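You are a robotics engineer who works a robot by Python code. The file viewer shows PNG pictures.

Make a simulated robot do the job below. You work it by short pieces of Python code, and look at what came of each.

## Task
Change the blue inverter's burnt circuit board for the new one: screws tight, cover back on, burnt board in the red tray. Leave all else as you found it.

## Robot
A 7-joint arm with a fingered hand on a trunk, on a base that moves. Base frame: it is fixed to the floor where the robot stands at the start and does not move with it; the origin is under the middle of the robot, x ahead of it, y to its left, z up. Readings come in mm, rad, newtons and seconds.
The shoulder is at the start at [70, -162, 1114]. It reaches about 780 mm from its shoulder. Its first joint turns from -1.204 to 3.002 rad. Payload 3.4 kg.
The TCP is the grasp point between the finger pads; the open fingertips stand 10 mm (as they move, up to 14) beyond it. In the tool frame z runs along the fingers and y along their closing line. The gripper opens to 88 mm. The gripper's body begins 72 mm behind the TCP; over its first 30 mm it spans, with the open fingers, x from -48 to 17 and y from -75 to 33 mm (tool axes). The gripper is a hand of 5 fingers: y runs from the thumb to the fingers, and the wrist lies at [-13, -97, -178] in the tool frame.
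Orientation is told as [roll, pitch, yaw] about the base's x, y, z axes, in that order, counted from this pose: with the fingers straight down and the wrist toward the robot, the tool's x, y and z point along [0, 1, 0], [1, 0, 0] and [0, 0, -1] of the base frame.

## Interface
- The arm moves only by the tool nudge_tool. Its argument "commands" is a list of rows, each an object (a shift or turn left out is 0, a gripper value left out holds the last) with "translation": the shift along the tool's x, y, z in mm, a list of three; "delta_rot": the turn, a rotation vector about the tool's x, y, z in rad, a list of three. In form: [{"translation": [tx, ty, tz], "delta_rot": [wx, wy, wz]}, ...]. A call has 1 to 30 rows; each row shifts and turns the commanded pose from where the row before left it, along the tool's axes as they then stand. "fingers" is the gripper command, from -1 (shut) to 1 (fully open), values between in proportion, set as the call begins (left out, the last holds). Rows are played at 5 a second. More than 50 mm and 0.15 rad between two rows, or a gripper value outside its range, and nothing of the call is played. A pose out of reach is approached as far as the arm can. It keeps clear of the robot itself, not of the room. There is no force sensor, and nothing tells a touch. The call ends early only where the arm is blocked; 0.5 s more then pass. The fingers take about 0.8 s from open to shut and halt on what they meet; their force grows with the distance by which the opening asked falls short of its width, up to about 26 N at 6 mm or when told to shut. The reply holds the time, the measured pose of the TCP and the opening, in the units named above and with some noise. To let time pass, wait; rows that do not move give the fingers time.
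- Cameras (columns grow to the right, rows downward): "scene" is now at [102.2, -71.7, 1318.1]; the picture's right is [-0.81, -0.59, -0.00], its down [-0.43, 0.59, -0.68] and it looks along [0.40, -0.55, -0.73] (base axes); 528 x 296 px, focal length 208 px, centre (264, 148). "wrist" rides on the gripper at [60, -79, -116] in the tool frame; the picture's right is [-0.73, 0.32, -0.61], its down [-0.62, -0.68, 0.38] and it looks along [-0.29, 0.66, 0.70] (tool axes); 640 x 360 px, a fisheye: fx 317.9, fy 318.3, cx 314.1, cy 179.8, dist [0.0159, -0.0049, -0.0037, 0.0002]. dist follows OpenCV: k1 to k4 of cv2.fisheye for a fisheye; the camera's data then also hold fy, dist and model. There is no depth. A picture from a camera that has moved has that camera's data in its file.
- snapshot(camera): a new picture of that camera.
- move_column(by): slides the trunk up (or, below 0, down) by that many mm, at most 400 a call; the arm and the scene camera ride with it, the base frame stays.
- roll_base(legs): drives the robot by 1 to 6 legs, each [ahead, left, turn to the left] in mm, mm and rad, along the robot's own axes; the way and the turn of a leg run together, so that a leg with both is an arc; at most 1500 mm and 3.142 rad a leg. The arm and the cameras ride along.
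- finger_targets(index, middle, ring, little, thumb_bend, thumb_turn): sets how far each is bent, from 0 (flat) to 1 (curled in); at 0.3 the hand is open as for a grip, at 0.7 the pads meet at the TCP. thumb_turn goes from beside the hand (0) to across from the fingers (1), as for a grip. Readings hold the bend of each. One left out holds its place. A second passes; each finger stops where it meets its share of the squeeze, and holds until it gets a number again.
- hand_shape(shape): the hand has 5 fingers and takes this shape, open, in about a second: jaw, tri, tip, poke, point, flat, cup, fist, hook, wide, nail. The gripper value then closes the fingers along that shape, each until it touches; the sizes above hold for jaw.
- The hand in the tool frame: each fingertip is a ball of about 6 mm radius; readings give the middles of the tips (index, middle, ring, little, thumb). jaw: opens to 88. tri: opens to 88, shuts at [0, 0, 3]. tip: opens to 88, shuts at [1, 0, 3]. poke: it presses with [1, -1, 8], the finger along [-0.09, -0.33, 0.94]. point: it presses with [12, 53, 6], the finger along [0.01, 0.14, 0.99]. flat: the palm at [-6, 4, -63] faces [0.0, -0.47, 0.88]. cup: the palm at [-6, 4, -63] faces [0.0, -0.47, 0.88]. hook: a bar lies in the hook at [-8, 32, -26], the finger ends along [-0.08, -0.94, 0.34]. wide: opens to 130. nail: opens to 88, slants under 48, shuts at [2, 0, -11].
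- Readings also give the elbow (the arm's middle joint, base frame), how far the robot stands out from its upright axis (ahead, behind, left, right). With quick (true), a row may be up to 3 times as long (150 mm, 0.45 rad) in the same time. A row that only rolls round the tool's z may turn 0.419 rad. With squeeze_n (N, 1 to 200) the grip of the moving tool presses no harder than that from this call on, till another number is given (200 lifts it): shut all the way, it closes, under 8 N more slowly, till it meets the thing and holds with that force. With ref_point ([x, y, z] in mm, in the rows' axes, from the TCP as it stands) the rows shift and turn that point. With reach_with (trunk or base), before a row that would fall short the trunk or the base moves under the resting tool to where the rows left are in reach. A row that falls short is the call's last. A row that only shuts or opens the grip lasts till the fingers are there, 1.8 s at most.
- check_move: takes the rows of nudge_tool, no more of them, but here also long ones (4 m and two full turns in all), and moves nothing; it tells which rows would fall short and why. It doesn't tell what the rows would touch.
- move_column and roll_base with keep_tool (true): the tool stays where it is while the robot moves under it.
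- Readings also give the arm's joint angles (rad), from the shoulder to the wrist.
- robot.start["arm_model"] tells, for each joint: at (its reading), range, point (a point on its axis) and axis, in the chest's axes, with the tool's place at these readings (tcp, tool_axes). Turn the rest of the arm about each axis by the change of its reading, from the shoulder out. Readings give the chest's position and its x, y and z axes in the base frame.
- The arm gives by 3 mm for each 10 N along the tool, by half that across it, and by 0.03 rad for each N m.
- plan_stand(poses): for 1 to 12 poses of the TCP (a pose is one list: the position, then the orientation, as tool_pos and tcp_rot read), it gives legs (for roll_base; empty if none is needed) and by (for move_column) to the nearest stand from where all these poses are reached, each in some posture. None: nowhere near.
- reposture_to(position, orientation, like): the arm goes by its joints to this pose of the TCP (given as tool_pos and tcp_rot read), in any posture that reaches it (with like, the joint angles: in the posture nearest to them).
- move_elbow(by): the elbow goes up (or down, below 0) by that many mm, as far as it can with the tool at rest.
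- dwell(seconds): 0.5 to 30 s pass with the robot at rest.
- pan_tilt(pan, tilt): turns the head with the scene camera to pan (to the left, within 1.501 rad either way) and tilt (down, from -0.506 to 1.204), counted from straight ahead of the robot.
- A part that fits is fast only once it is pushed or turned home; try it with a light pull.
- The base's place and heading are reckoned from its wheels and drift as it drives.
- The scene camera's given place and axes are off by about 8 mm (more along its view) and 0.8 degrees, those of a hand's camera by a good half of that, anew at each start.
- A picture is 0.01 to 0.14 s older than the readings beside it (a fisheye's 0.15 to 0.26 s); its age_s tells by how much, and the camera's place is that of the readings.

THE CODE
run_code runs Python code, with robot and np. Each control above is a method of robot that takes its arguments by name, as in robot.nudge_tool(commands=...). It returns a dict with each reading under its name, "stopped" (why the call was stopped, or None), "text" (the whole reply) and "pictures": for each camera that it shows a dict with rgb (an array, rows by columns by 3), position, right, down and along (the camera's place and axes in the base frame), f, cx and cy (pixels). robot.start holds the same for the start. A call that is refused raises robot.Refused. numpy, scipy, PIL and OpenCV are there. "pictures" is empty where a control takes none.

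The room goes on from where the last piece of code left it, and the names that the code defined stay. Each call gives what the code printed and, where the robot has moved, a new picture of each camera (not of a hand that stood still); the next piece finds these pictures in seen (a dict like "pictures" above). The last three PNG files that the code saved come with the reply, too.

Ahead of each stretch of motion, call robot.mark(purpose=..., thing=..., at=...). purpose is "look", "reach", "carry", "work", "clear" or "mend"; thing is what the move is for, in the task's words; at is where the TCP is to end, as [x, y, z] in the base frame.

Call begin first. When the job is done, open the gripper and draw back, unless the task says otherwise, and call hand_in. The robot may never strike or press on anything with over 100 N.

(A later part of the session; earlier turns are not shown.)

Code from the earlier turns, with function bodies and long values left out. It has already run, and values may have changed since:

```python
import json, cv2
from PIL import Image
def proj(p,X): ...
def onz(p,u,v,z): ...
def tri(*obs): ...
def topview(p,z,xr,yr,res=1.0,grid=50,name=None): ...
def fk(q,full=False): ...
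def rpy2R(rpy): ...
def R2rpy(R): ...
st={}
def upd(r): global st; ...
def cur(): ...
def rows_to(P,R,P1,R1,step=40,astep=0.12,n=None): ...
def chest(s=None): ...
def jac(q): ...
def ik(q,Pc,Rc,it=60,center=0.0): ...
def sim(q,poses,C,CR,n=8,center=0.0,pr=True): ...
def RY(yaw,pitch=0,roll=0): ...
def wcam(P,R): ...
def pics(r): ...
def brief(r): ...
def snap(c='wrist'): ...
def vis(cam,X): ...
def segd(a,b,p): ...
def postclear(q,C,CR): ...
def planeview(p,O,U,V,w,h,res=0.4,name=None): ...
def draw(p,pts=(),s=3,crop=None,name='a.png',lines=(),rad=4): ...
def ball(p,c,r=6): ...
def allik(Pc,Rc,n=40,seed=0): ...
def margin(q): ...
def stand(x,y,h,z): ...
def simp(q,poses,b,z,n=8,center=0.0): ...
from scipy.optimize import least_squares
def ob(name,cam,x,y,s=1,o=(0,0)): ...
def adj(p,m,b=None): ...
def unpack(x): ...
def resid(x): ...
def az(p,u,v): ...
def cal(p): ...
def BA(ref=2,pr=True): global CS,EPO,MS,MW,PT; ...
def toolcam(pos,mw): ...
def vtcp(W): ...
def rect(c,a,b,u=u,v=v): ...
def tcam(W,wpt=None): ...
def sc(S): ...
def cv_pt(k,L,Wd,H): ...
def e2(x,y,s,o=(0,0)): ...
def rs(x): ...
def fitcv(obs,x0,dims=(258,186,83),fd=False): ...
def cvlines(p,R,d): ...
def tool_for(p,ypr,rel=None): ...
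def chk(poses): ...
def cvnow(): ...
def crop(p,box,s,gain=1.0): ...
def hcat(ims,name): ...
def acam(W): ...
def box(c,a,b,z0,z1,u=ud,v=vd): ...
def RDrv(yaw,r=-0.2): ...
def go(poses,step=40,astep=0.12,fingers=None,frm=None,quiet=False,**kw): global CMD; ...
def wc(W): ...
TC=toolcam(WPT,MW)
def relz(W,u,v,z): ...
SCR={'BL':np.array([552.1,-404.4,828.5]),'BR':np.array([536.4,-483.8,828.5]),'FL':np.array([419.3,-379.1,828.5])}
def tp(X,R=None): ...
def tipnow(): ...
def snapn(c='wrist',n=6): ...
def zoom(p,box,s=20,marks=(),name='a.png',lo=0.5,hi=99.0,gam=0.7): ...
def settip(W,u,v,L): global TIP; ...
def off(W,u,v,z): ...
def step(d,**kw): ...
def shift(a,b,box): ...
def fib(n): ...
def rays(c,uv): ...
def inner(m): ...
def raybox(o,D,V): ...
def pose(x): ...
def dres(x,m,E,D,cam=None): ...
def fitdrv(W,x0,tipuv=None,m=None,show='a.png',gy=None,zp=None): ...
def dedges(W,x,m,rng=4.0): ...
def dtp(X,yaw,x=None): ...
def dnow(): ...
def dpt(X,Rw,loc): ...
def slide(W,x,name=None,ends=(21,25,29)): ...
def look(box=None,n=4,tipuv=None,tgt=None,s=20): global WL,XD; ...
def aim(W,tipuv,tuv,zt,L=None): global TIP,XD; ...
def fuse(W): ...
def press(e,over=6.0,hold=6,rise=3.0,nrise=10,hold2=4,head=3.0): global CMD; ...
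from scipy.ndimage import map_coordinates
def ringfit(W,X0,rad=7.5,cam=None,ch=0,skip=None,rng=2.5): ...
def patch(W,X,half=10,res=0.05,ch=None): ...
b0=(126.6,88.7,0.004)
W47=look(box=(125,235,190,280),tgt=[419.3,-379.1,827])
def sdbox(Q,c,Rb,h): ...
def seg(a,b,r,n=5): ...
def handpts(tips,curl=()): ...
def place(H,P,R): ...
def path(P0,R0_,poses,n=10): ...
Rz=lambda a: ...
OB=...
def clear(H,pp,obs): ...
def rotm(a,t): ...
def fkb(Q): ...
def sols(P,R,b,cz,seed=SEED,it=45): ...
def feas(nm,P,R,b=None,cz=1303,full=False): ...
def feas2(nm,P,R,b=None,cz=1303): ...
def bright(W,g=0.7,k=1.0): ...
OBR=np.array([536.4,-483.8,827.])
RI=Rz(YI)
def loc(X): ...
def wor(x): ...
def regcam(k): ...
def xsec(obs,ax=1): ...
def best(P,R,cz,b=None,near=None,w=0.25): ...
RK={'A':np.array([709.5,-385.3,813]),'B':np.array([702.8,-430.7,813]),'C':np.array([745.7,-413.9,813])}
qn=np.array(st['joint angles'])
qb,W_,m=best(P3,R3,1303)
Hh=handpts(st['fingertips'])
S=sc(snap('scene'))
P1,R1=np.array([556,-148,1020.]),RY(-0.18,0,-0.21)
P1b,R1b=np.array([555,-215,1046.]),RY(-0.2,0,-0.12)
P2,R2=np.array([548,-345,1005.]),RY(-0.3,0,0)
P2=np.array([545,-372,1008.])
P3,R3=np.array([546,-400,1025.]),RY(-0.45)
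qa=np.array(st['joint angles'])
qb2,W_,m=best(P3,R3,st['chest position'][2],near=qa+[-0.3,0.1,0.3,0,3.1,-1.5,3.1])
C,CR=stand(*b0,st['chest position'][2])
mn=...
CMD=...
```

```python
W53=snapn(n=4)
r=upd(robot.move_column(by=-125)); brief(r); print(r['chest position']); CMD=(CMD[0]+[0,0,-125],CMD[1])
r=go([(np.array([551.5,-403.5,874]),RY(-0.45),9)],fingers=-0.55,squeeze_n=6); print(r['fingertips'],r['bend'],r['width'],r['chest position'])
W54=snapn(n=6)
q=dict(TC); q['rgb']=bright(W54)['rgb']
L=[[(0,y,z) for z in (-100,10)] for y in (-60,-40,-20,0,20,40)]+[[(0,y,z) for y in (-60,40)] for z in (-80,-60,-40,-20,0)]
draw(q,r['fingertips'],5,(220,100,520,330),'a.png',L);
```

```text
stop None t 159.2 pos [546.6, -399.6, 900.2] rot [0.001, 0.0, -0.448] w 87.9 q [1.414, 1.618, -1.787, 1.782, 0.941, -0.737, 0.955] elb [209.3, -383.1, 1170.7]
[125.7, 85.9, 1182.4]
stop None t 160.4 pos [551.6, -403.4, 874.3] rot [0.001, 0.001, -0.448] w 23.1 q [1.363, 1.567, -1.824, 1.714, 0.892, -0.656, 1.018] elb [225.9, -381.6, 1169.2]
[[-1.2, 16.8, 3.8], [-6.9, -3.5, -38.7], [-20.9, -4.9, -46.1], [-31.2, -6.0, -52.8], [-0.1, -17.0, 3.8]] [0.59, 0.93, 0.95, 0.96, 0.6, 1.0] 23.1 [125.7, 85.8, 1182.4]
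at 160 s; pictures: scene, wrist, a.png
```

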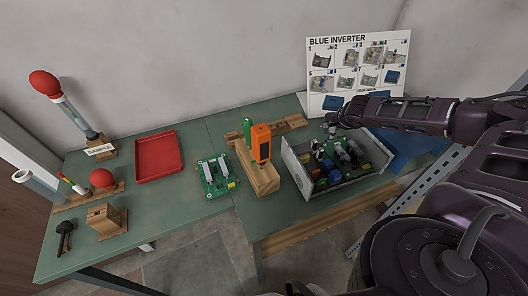

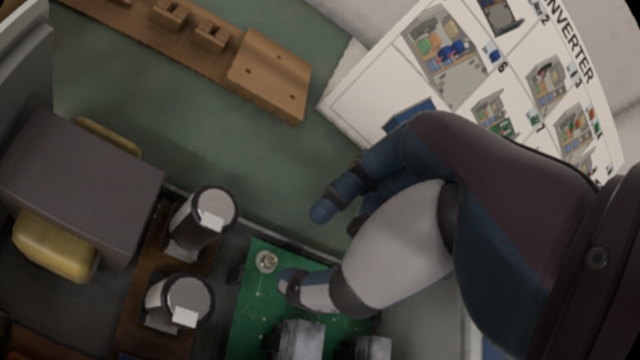

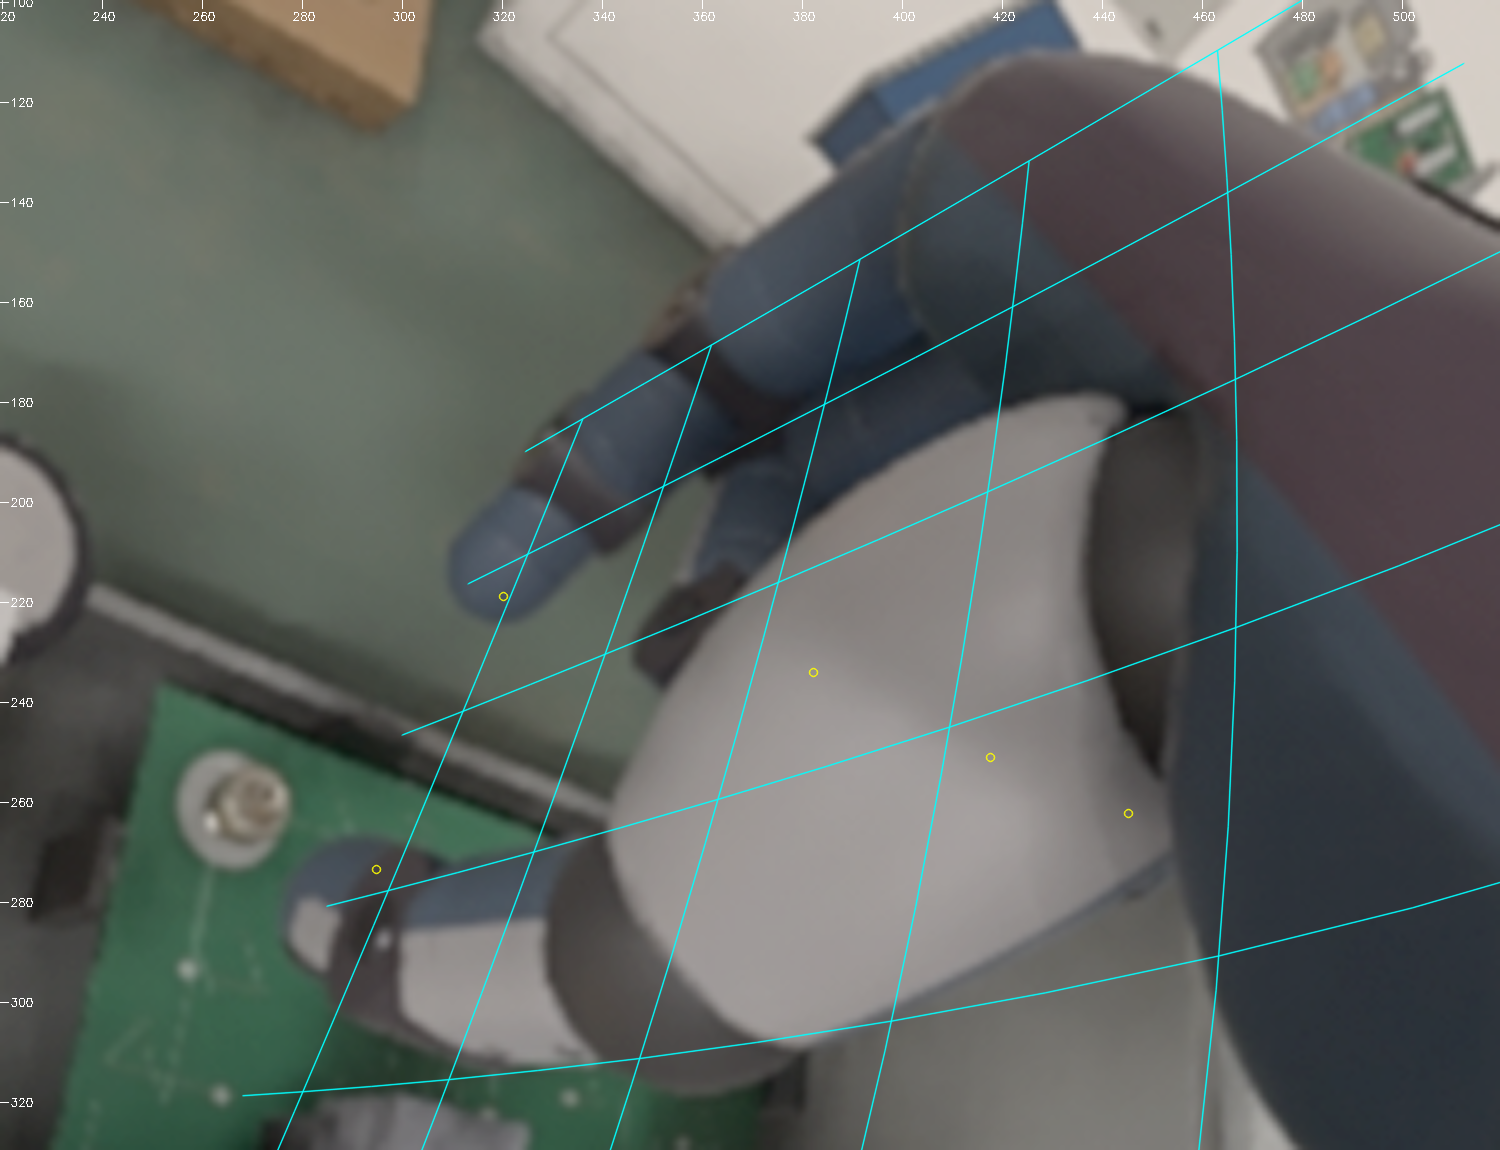

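```python
W54=snapn(n=10); cam=wc(W54)
X,r_,uv,m,n=ringfit(W54,SCR['BL']-[0,0,3],rng=3); print(X,r_,uv,m,n, 'rel',relz(W54,*uv,827))
def circ(X,r,n=24): t=np.linspace(0,2*np.pi,n+1); return np.array(X,float)+r*np.c_[np.cos(t),np.sin(t),0*t]
cb=dict(cam); cb['rgb']=bright(W54,0.8)['rgb']
a=draw(cb,[],22,(250,243,285,280),None); b=draw(cb,[],22,(250,243,285,280),None,[circ(X,7),circ(X+[0,0,3],4),circ(X+[0,0,6],4)])
Image.fromarray(np.hstack([a,b])).save('a.png')
q=dict(TC); q['rgb']=bright(W54,0.55)['rgb']
draw(q,st['fingertips'],11,(265,185,375,320),'b.png');
print(TC['position'],TC['along'])
```

```text
[ 551.49  -405.894  827.   ] 7.013167563715792 [265.707 261.382] 0.07104733881665837 48 rel [ -0.338  -1.556 -47.3  ]
[  60.5  -77.  -114.5] [-0.291  0.657  0.696]
at 160 s; pictures: a.png, b.png
```

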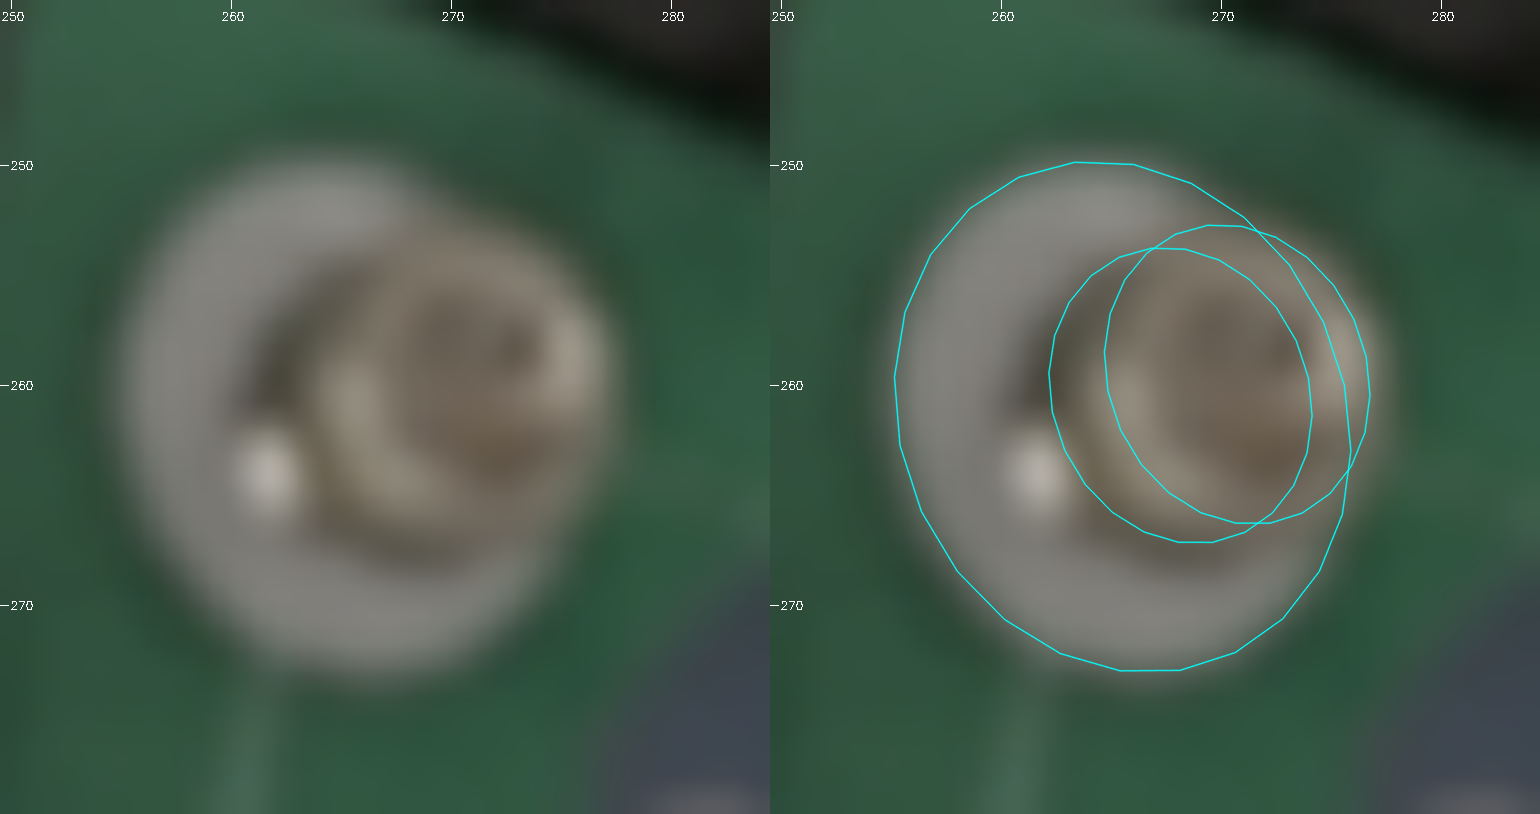

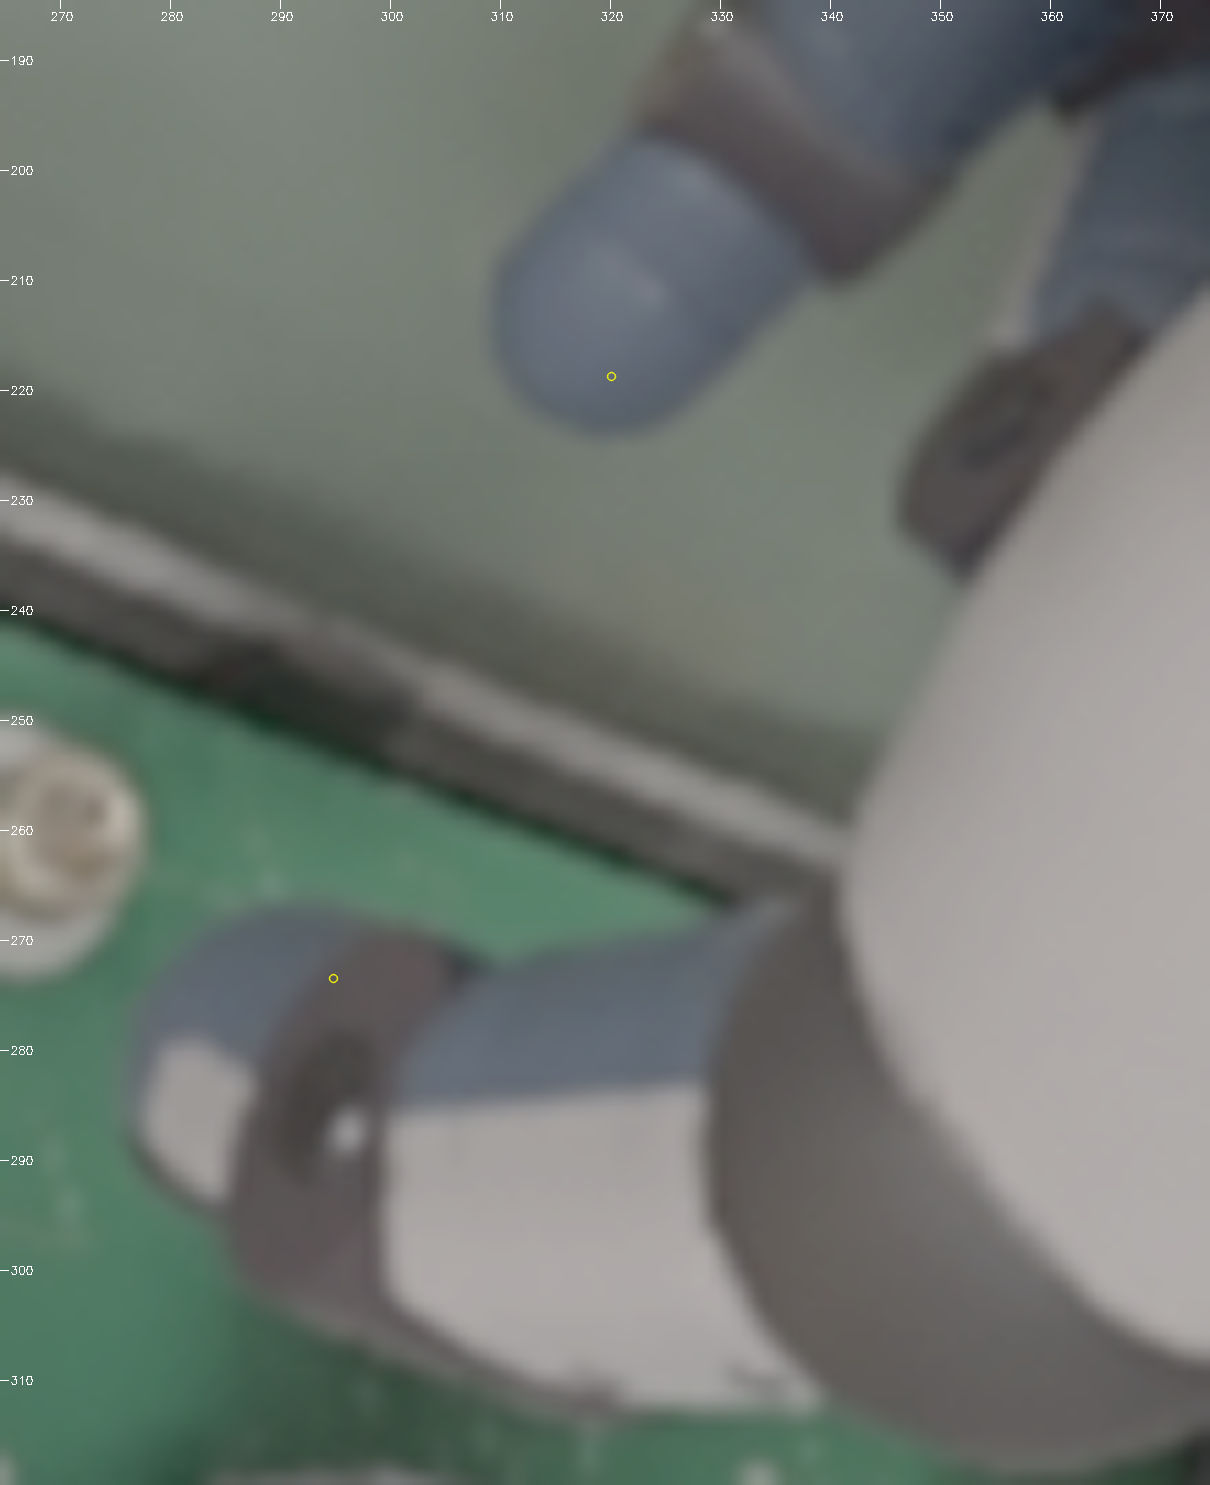

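```python
def pin():
    f=np.array(st['fingertips']); return (f[0]+f[4])/2
def ringrel(W,tg,z=827,X0=None,rng=3):
    X,r_,uv,m,n=ringfit(W,(SCR[tg]-[0,0,3]) if X0 is None else X0,rng=rng); d=relz(W,*uv,z); print(tg,'ring uv',uv.round(2),'r',round(r_,2),'fit',round(m,2),n,'rel',d); return d,uv
d,uv=ringrel(W54,'BL'); RB=RY(-0.6)
PC=np.array([-0.6,0,3.8])
tg=CMD[0]+d   # ring in commanded coordinates
print('ring (cmd frame)',tg)
Pg=tg-RB@PC; Pg[2]=tg[2]+14.5
r=go([(np.r_[Pg[:2],868],RB,10),(Pg,RB,7)]); print(r['fingertips'],r['width'])
W55=snapn(n=8); d,uv=ringrel(W55,'BL')
q=dict(TC); q['rgb']=bright(W55,0.6)['rgb']
draw(q,st['fingertips'],11,(265,195,375,310),'b.png');
```

```text
BL ring uv [265.71 261.38] r 7.01 fit 0.07 48 rel [ -0.338  -1.556 -47.3  ]
ring (cmd frame) [ 551.162 -405.056  826.7  ]
stop None t 162.6 pos [551.8, -404.5, 840.8] rot [0.003, 0.0, -0.599] w 17.5 q [1.285, 1.496, -1.85, 1.679, 0.717, -0.684, 1.339] elb [242.2, -378.1, 1160.7]
[[0.3, 14.2, 3.4], [-6.3, -3.0, -40.0], [-20.9, -4.9, -46.1], [-31.2, -6.0, -52.8], [0.1, -16.2, 2.1]] 17.5
BL ring uv [298.05 249.41] r 7.65 fit 0.16 26 rel [ -0.594  -1.408 -13.8  ]
at 163 s; pictures: scene, wrist, b.png
```

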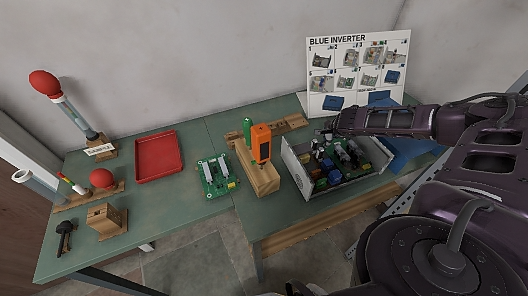

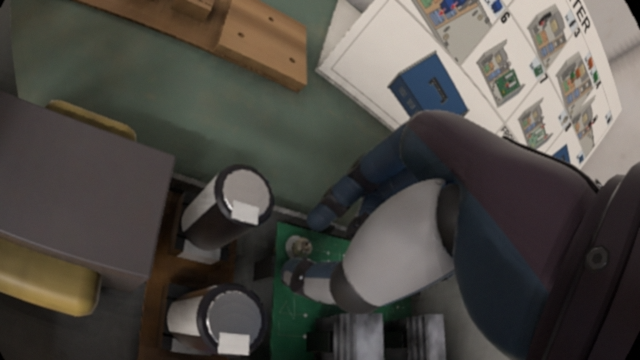

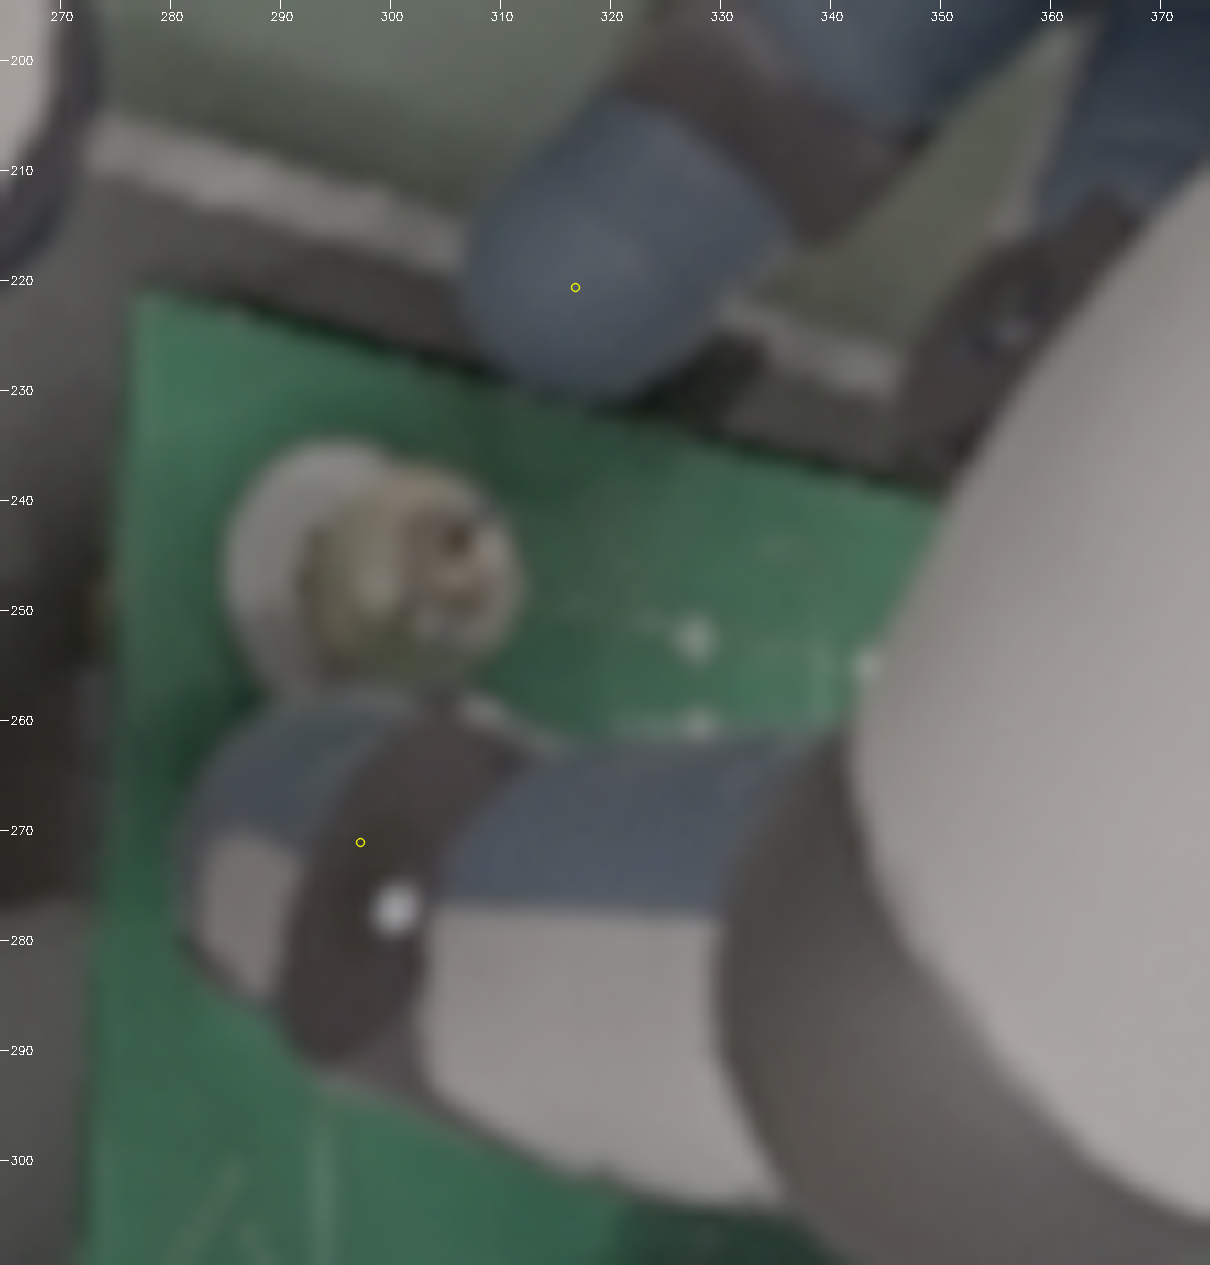

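```python
def ringfix(W,X0,r=7.0,cam=None,rng=1.6,thr=0.45,show=None):
    """bright ring of known radius, partly hidden: uses only edges from grey to green"""
    cam=cam or wc(W); im=W.get('f32',W['rgb']).astype(float); X=np.array(X0,float)
    for it in range(5):
        pts=[]
        for t in np.linspace(0,2*np.pi,72,endpoint=False):
            rs=np.linspace(r-rng-1,r+rng+1,45); Q=X+np.outer(rs,[np.cos(t),np.sin(t),0]); uv=proj(cam,Q)
            c=np.array([map_coordinates(im[...,k],[uv[:,1],uv[:,0]],order=1) for k in range(3)]); g=-np.gradient(np.convolve(np.pad(c[0],2,'edge'),np.ones(5)/5,'valid')); i=8+int(np.argmax(g[8:-8]))
            a,b=c[:,i-8],c[:,i+8]
            if 8<i<36 and b[1]>1.15*b[0] and b[1]>1.05*b[2] and a[0]>1.4*b[0] and a[2]>0.9*a[0]:
                w=g[i-5:i+6].clip(0)**2; rr=(rs[i-5:i+6]*w).sum()/w.sum(); pts.append(X[:2]+rr*np.array([np.cos(t),np.sin(t)]))
        pts=np.array(pts); s=least_squares(lambda x:np.linalg.norm(pts-x,axis=1)-r,X[:2],loss='cauchy',f_scale=0.2); X[:2]=s.x
    if show:
        cb=dict(cam); cb['rgb']=bright(W,0.6)['rgb']; c=proj(cam,X).round().astype(int)
        draw(cb,np.c_[pts,np.full(len(pts),X[2])],16,(c[0]-28,c[1]-28,c[0]+32,c[1]+28),show,[circ(X,r)],rad=2)
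    return X,proj(cam,X),len(pts),np.median(np.abs(s.fun))
X5,uv5,n,m=ringfix(W55,onz(wc(W55),296.8,247.8,827),show='a.png'); print(X5,uv5,n,m)
X4,uv4,n,m=ringfix(W54,SCR['BL']-[0,0,3]); print(X4,uv4,n,m)
for z in (825,826,827,828,829): print(z,'rel',W54['tcp'][0]+relz(W54,*uv4,z),W55['tcp'][0]+relz(W55,*uv5,z),'abs',onz(wc(W54),*uv4,z),onz(wc(W55),*uv5,z))
print(CMD[0],W55['tcp'][0],W55['position']-W55['tcp'][1]@np.array([60,-78,-115.3]))
```

```text
[ 551.161 -405.784  827.   ] [296.98  248.416] 32 0.04357733158865207
[ 551.49  -405.876  827.   ] [265.682 261.379] 50 0.07126740815822519
825 rel [ 551.791 -406.041  825.   ] [ 552.184 -406.79   825.   ] abs [ 552.02  -406.976  825.   ] [ 551.62  -407.244  825.   ]
826 rel [ 551.526 -405.49   826.   ] [ 551.954 -406.058  826.   ] abs [ 551.755 -406.426  826.   ] [ 551.39  -406.514  826.   ]
827 rel [ 551.262 -404.939  827.   ] [ 551.723 -405.327  827.   ] abs [ 551.49  -405.876  827.   ] [ 551.161 -405.784  827.   ]
828 rel [ 550.998 -404.387  828.   ] [ 551.493 -404.596  828.   ] abs [ 551.224 -405.327  828.   ] [ 550.932 -405.054  828.   ]
829 rel [ 550.733 -403.836  829.   ] [ 551.263 -403.865  829.   ] abs [ 550.959 -404.777  829.   ] [ 550.702 -404.324  829.   ]
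[ 551.501 -404.561  841.2  ] [ 551.8 -404.5  840.8] [ 551.086 -404.346  841.021]
at 163 s; pictures: a.png
```

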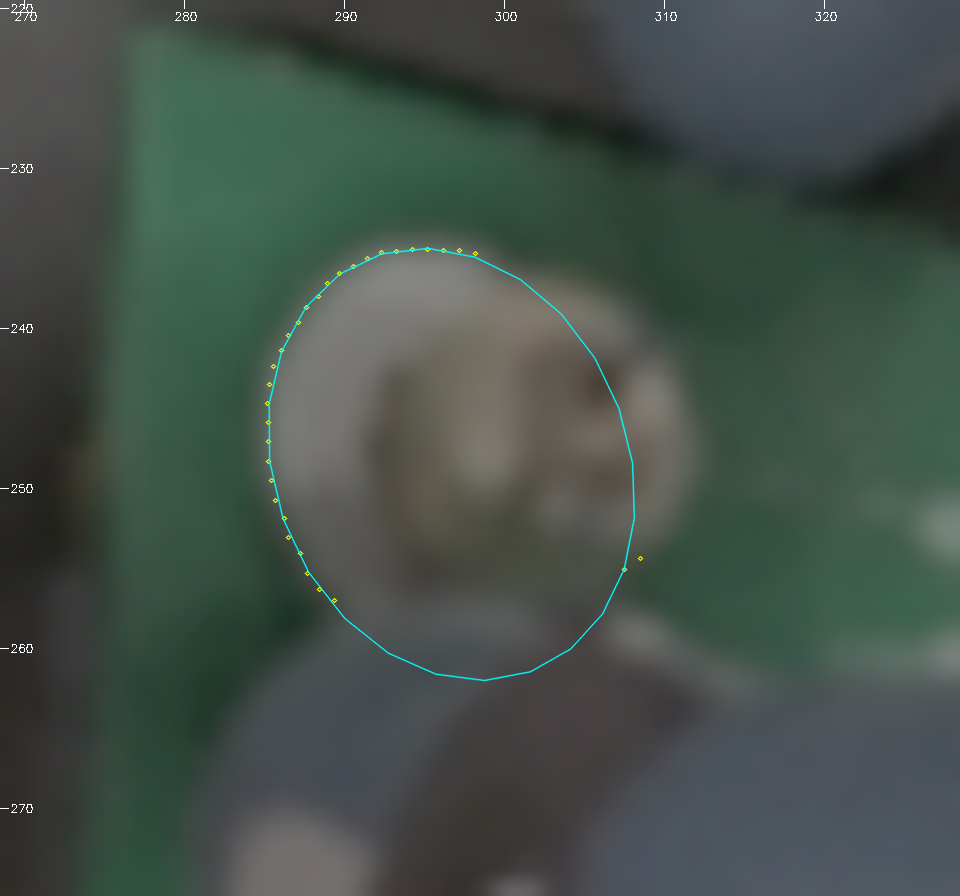

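```python
P,R=CMD
r=go([(P+R@[-1.0,0.4,0]+[0,0,-4.6],R,2.5)]); print(r['fingertips'],r['width'])
W56=snapn(n=4)
r=upd(robot.nudge_tool(commands=[{},{},{}],fingers=-1,squeeze_n=6)); brief(r); print(r['fingertips'],r['width'],r['bend'])
W57=snapn(n=6)
ims=[]
for W in (W56,W57):
    q=dict(TC); q['rgb']=bright(W,0.6)['rgb']; ims.append(draw(q,st['fingertips'],11,(275,205,345,295),None))
Image.fromarray(np.hstack(ims)).save('b.png')
```

```text
stop None t 163.4 pos [551.3, -405.1, 837.0] rot [0.003, 0.001, -0.599] w 17.5 q [1.274, 1.489, -1.854, 1.665, 0.709, -0.67, 1.351] elb [246.0, -378.5, 1159.4]
[[0.3, 14.2, 3.4], [-6.3, -3.0, -40.0], [-20.9, -4.9, -46.1], [-31.2, -6.0, -52.8], [0.1, -16.2, 2.1]] 17.5
stop None t 165.2 pos [552.1, -405.8, 839.5] rot [0.007, -0.001, -0.598] w 2.9 q [1.278, 1.491, -1.852, 1.667, 0.712, -0.674, 1.342] elb [244.0, -377.1, 1158.5]
[[2.7, 2.8, 3.1], [-7.2, -3.4, -47.5], [-21.2, -6.8, -51.8], [-30.5, -6.7, -57.3], [-0.3, -6.0, 1.7]] 2.9 [0.71, 0.99, 1.0, 1.0, 0.68, 1.0]
at 165 s; pictures: scene, wrist, b.png
```

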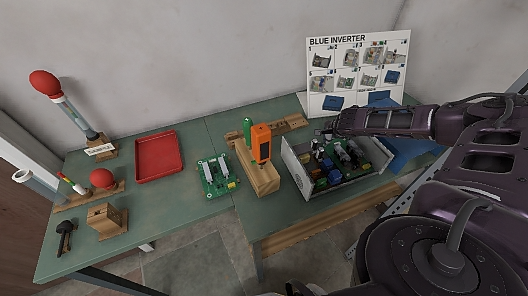

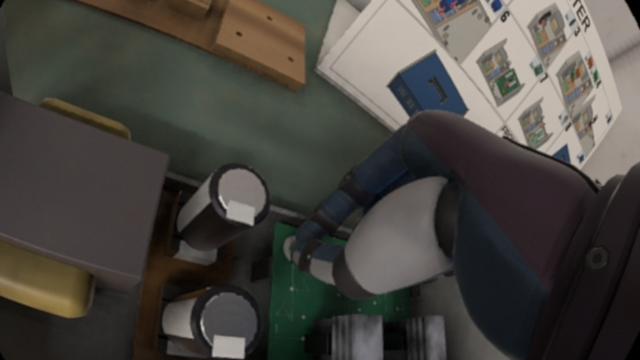

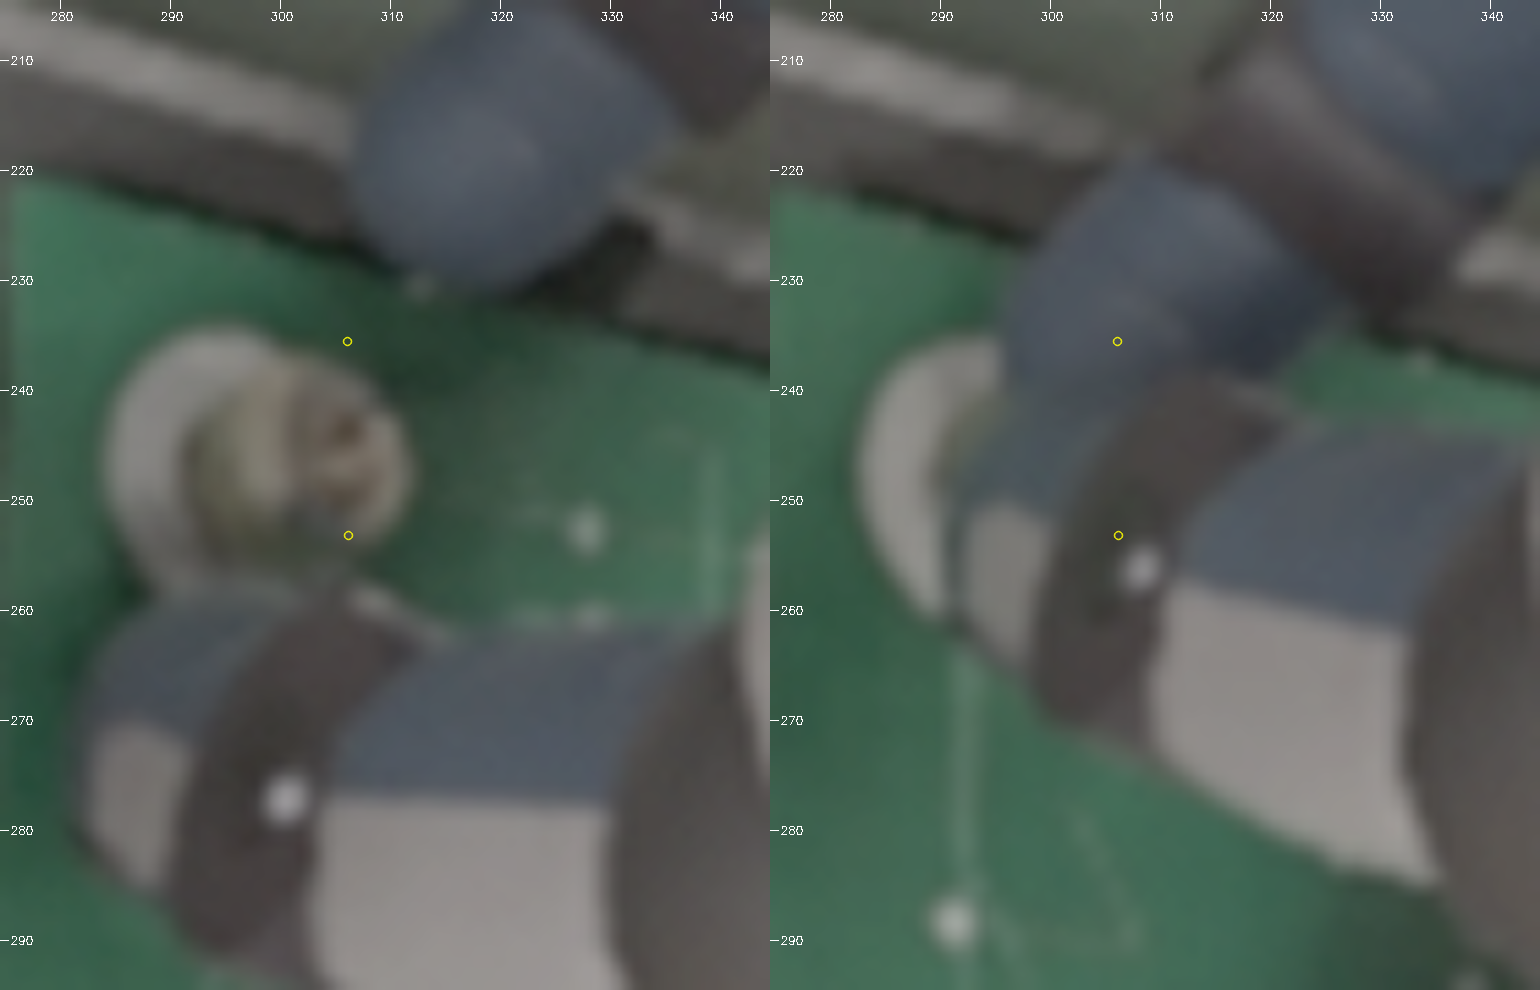

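```python
W57b=snapn(n=6)
def blob(W,u,v,h=4,ch=0):
    im=W.get('f32',W['rgb']).astype(float)[...,ch]
    for _ in range(3):
        iu,iv=int(round(u)),int(round(v)); p=im[iv-h:iv+h+1,iu-h:iu+h+1]; w=np.clip(p-(p.max()+np.median(p))/2,0,None); g=np.arange(-h,h+1); u=iu+(w.sum(0)@g)/w.sum(); v=iv+(w.sum(1)@g)/w.sum()
    return np.array([u,v])
for k in ('W54','W55','W56','W57','W57b'):
    W=globals()[k]; cam=wc(W)
    # shift of the background against W55, on the rack (far) and on the capacitor (near)
    out=[]
    for bx in [(215,5,300,85),(205,165,272,235),(170,290,260,350)]:
        a=W55['f32'][bx[1]:bx[3],bx[0]:bx[2]].mean(2).astype(np.float32); b=W['f32'][bx[1]:bx[3],bx[0]:bx[2]].mean(2).astype(np.float32)
        try: M=cv2.findTransformECC(a,b,np.eye(2,3,dtype=np.float32),cv2.MOTION_TRANSLATION,(3,100,1e-5))[1]; out.append(M[:,2].round(2))
        except Exception: out.append(None)
    print(k,'tcp',W['tcp'][0],'cam',(W['position']-W['tcp'][1]@np.array([60,-78,-115.3])).round(1),'age',W.get('age_s'),out,'pred ring',proj(cam,X5).round(1),'pred rack',(proj(cam,RK['B'])-proj(wc(W55),RK['B'])).round(2))
Image.fromarray(np.hstack([bright(W,0.6)['rgb'][150:360,170:460] for W in (W55,W56,W57b)])).resize((1740,420)).save('b.png')
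```

```text
W54 tcp [ 551.6 -403.4  874.3] cam [ 551.4 -403.9  875.4] age 0.207 [array([-36.56, -30.78], dtype=float32), None, None] pred ring [265.5 261.9] pred rack [ 0.77 37.34]
W55 tcp [ 551.8 -404.5  840.8] cam [ 551.1 -404.3  841. ] age 0.216 [array([-0., -0.], dtype=float32), array([ 0., -0.], dtype=float32), array([ 0., -0.], dtype=float32)] pred ring [297.  248.4] pred rack [0. 0.]
W56 tcp [ 551.3 -405.1  837. ] cam [ 552.5 -406.   838.1] age 0.219 [array([-1.26, -2.77], dtype=float32), array([-2.88, -1.31], dtype=float32), array([-4.24,  2.89], dtype=float32)] pred ring [299.2 248.2] pred rack [ 1.44 -2.37]
W57 tcp [ 552.1 -405.8  839.5] cam [ 552.9 -406.5  840.1] age 0.21 [array([-2.23, -1.11], dtype=float32), array([-4.64, -0.38], dtype=float32), array([-5.68,  2.43], dtype=float32)] pred ring [295.2 250.1] pred rack [-1.43 -0.13]
W57b tcp [ 552.1 -405.8  839.5] cam [ 552.9 -406.5  840.1] age 0.21 [array([-2.23, -1.11], dtype=float32), array([-4.64, -0.38], dtype=float32), array([-5.69,  2.43], dtype=float32)] pred ring [295.2 250.1] pred rack [-1.43 -0.13]
at 165 s; pictures: b.png
```

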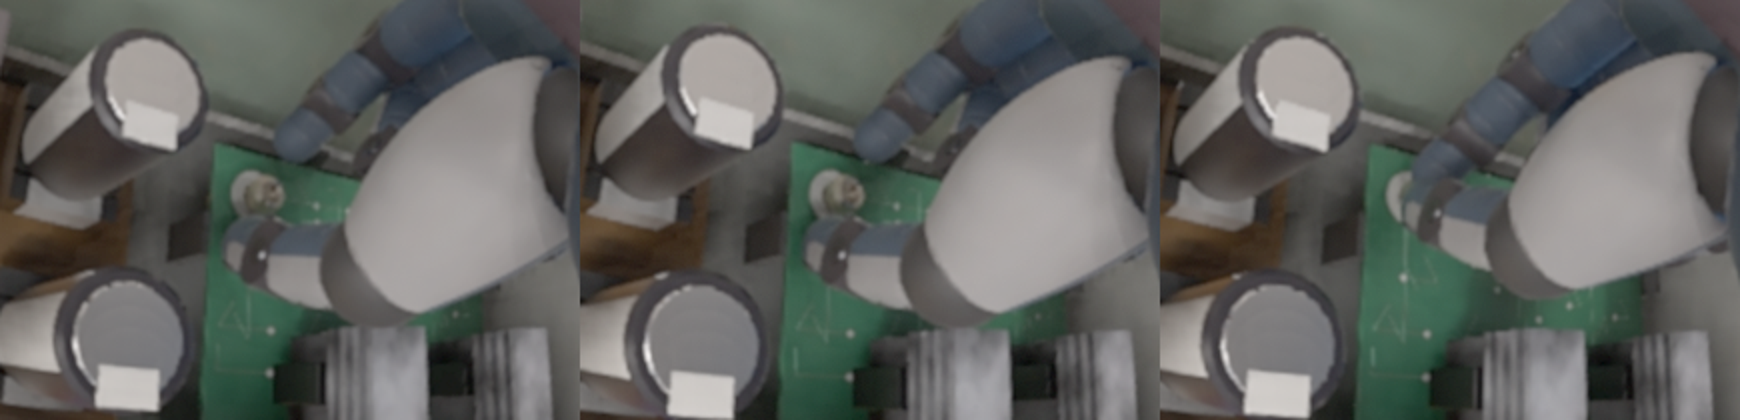

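```python
robot.mark(purpose="mend", thing="back-left screw of the burnt board", at=[551,-405,833.5])
P,R=CMD; R2=RY(-0.6,-0.035); P2=P+R@[0.5,-0.8,0]+[0,0,-3.6]
rows=[{},{},{}]+rows_to(P,R,P2,R2,2,0.1)+[{},{}]
r=upd(robot.nudge_tool(commands=rows,fingers=-0.6)); CMD=(P2,R2); brief(r); print('cmd',P2,r['fingertips'],r['width'])
W58=snapn(n=6); print('cam',W58['position']-W58['tcp'][1]@np.array([60,-78,-115.3]))
q=dict(TC); q['rgb']=bright(W58,0.6)['rgb']; draw(q,st['fingertips'],11,(270,200,350,295),'b.png');
```

```text
stop None t 167.7 pos [552.3, -405.3, 836.1] rot [0.004, -0.031, -0.599] w 17.9 q [1.255, 1.491, -1.855, 1.682, 0.621, -0.665, 1.429] elb [244.7, -375.1, 1157.9]
cmd [ 550.889 -404.748  833.   ] [[-0.1, 14.9, 3.2], [-7.0, -3.2, -38.8], [-21.8, -7.0, -45.6], [-30.0, -6.3, -52.8], [0.2, -15.0, 2.3]] 17.9
cam [ 551.978 -405.648  836.234]
at 168 s; pictures: scene, wrist, b.png
```

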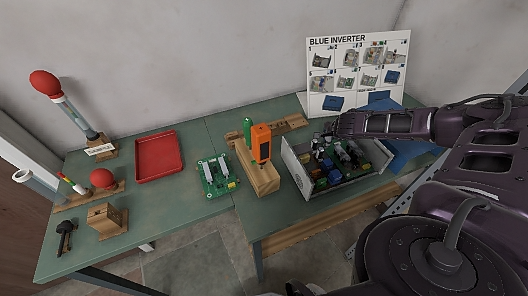

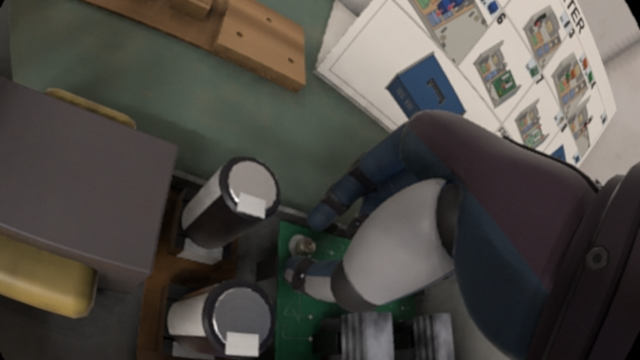

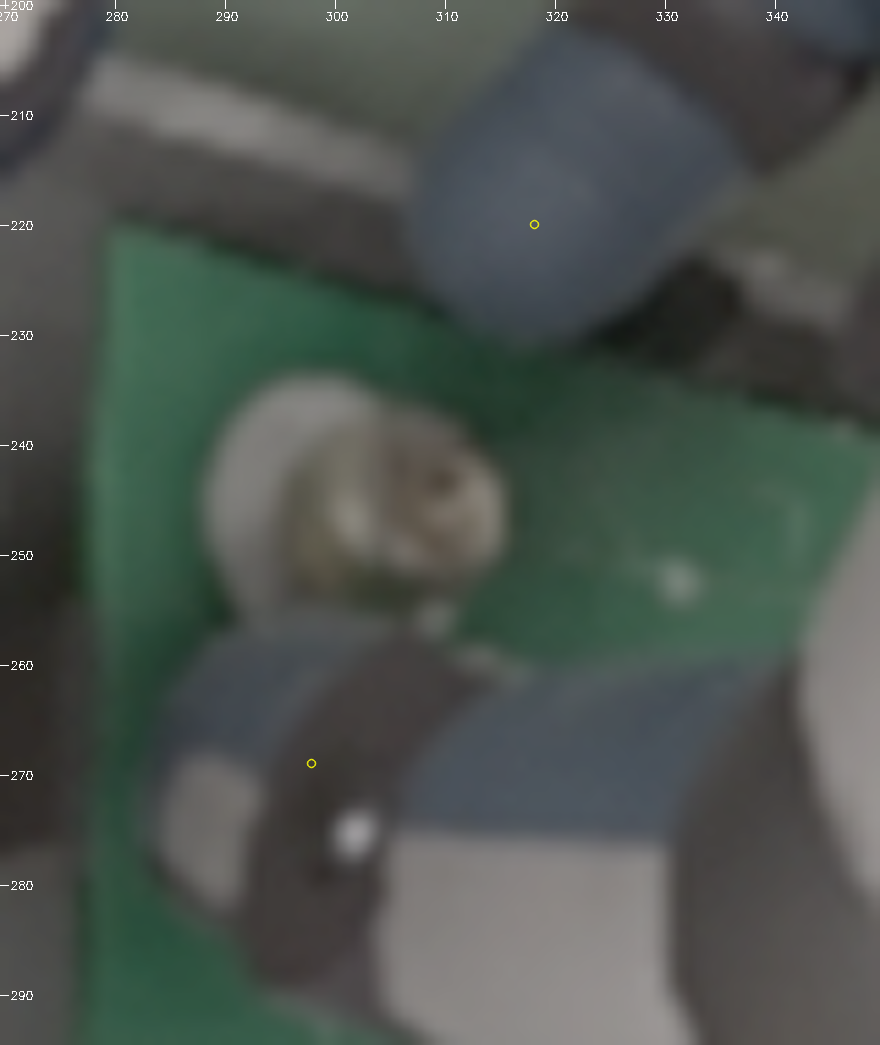

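```python
ims=[]
for k in ('W54','W55','W58'):
    W=globals()[k]; cb=dict(wc(W)); cb['rgb']=bright(W,0.6)['rgb']
    xs=np.arange(25,-75,-0.15); ys=np.arange(105,15,-0.15); Y,X=np.meshgrid(ys,xs); Pw=np.stack([X,Y,0*X],-1)@RI.T+OBR
    uv=proj(cb,Pw).astype(np.float32); ims.append(cv2.remap(cb['rgb'],uv[...,0],uv[...,1],cv2.INTER_CUBIC))
Image.fromarray(np.hstack(ims)).save('a.png')
draw(dict(TC,rgb=bright(W58,0.6)['rgb']),[],7,(250,190,480,360),'b.png');
draw(dict(TC,rgb=bright(W54,0.6)['rgb']),[],7,(210,200,440,360),'c.png');
```

```text
at 168 s; pictures: a.png, b.png, c.png
```

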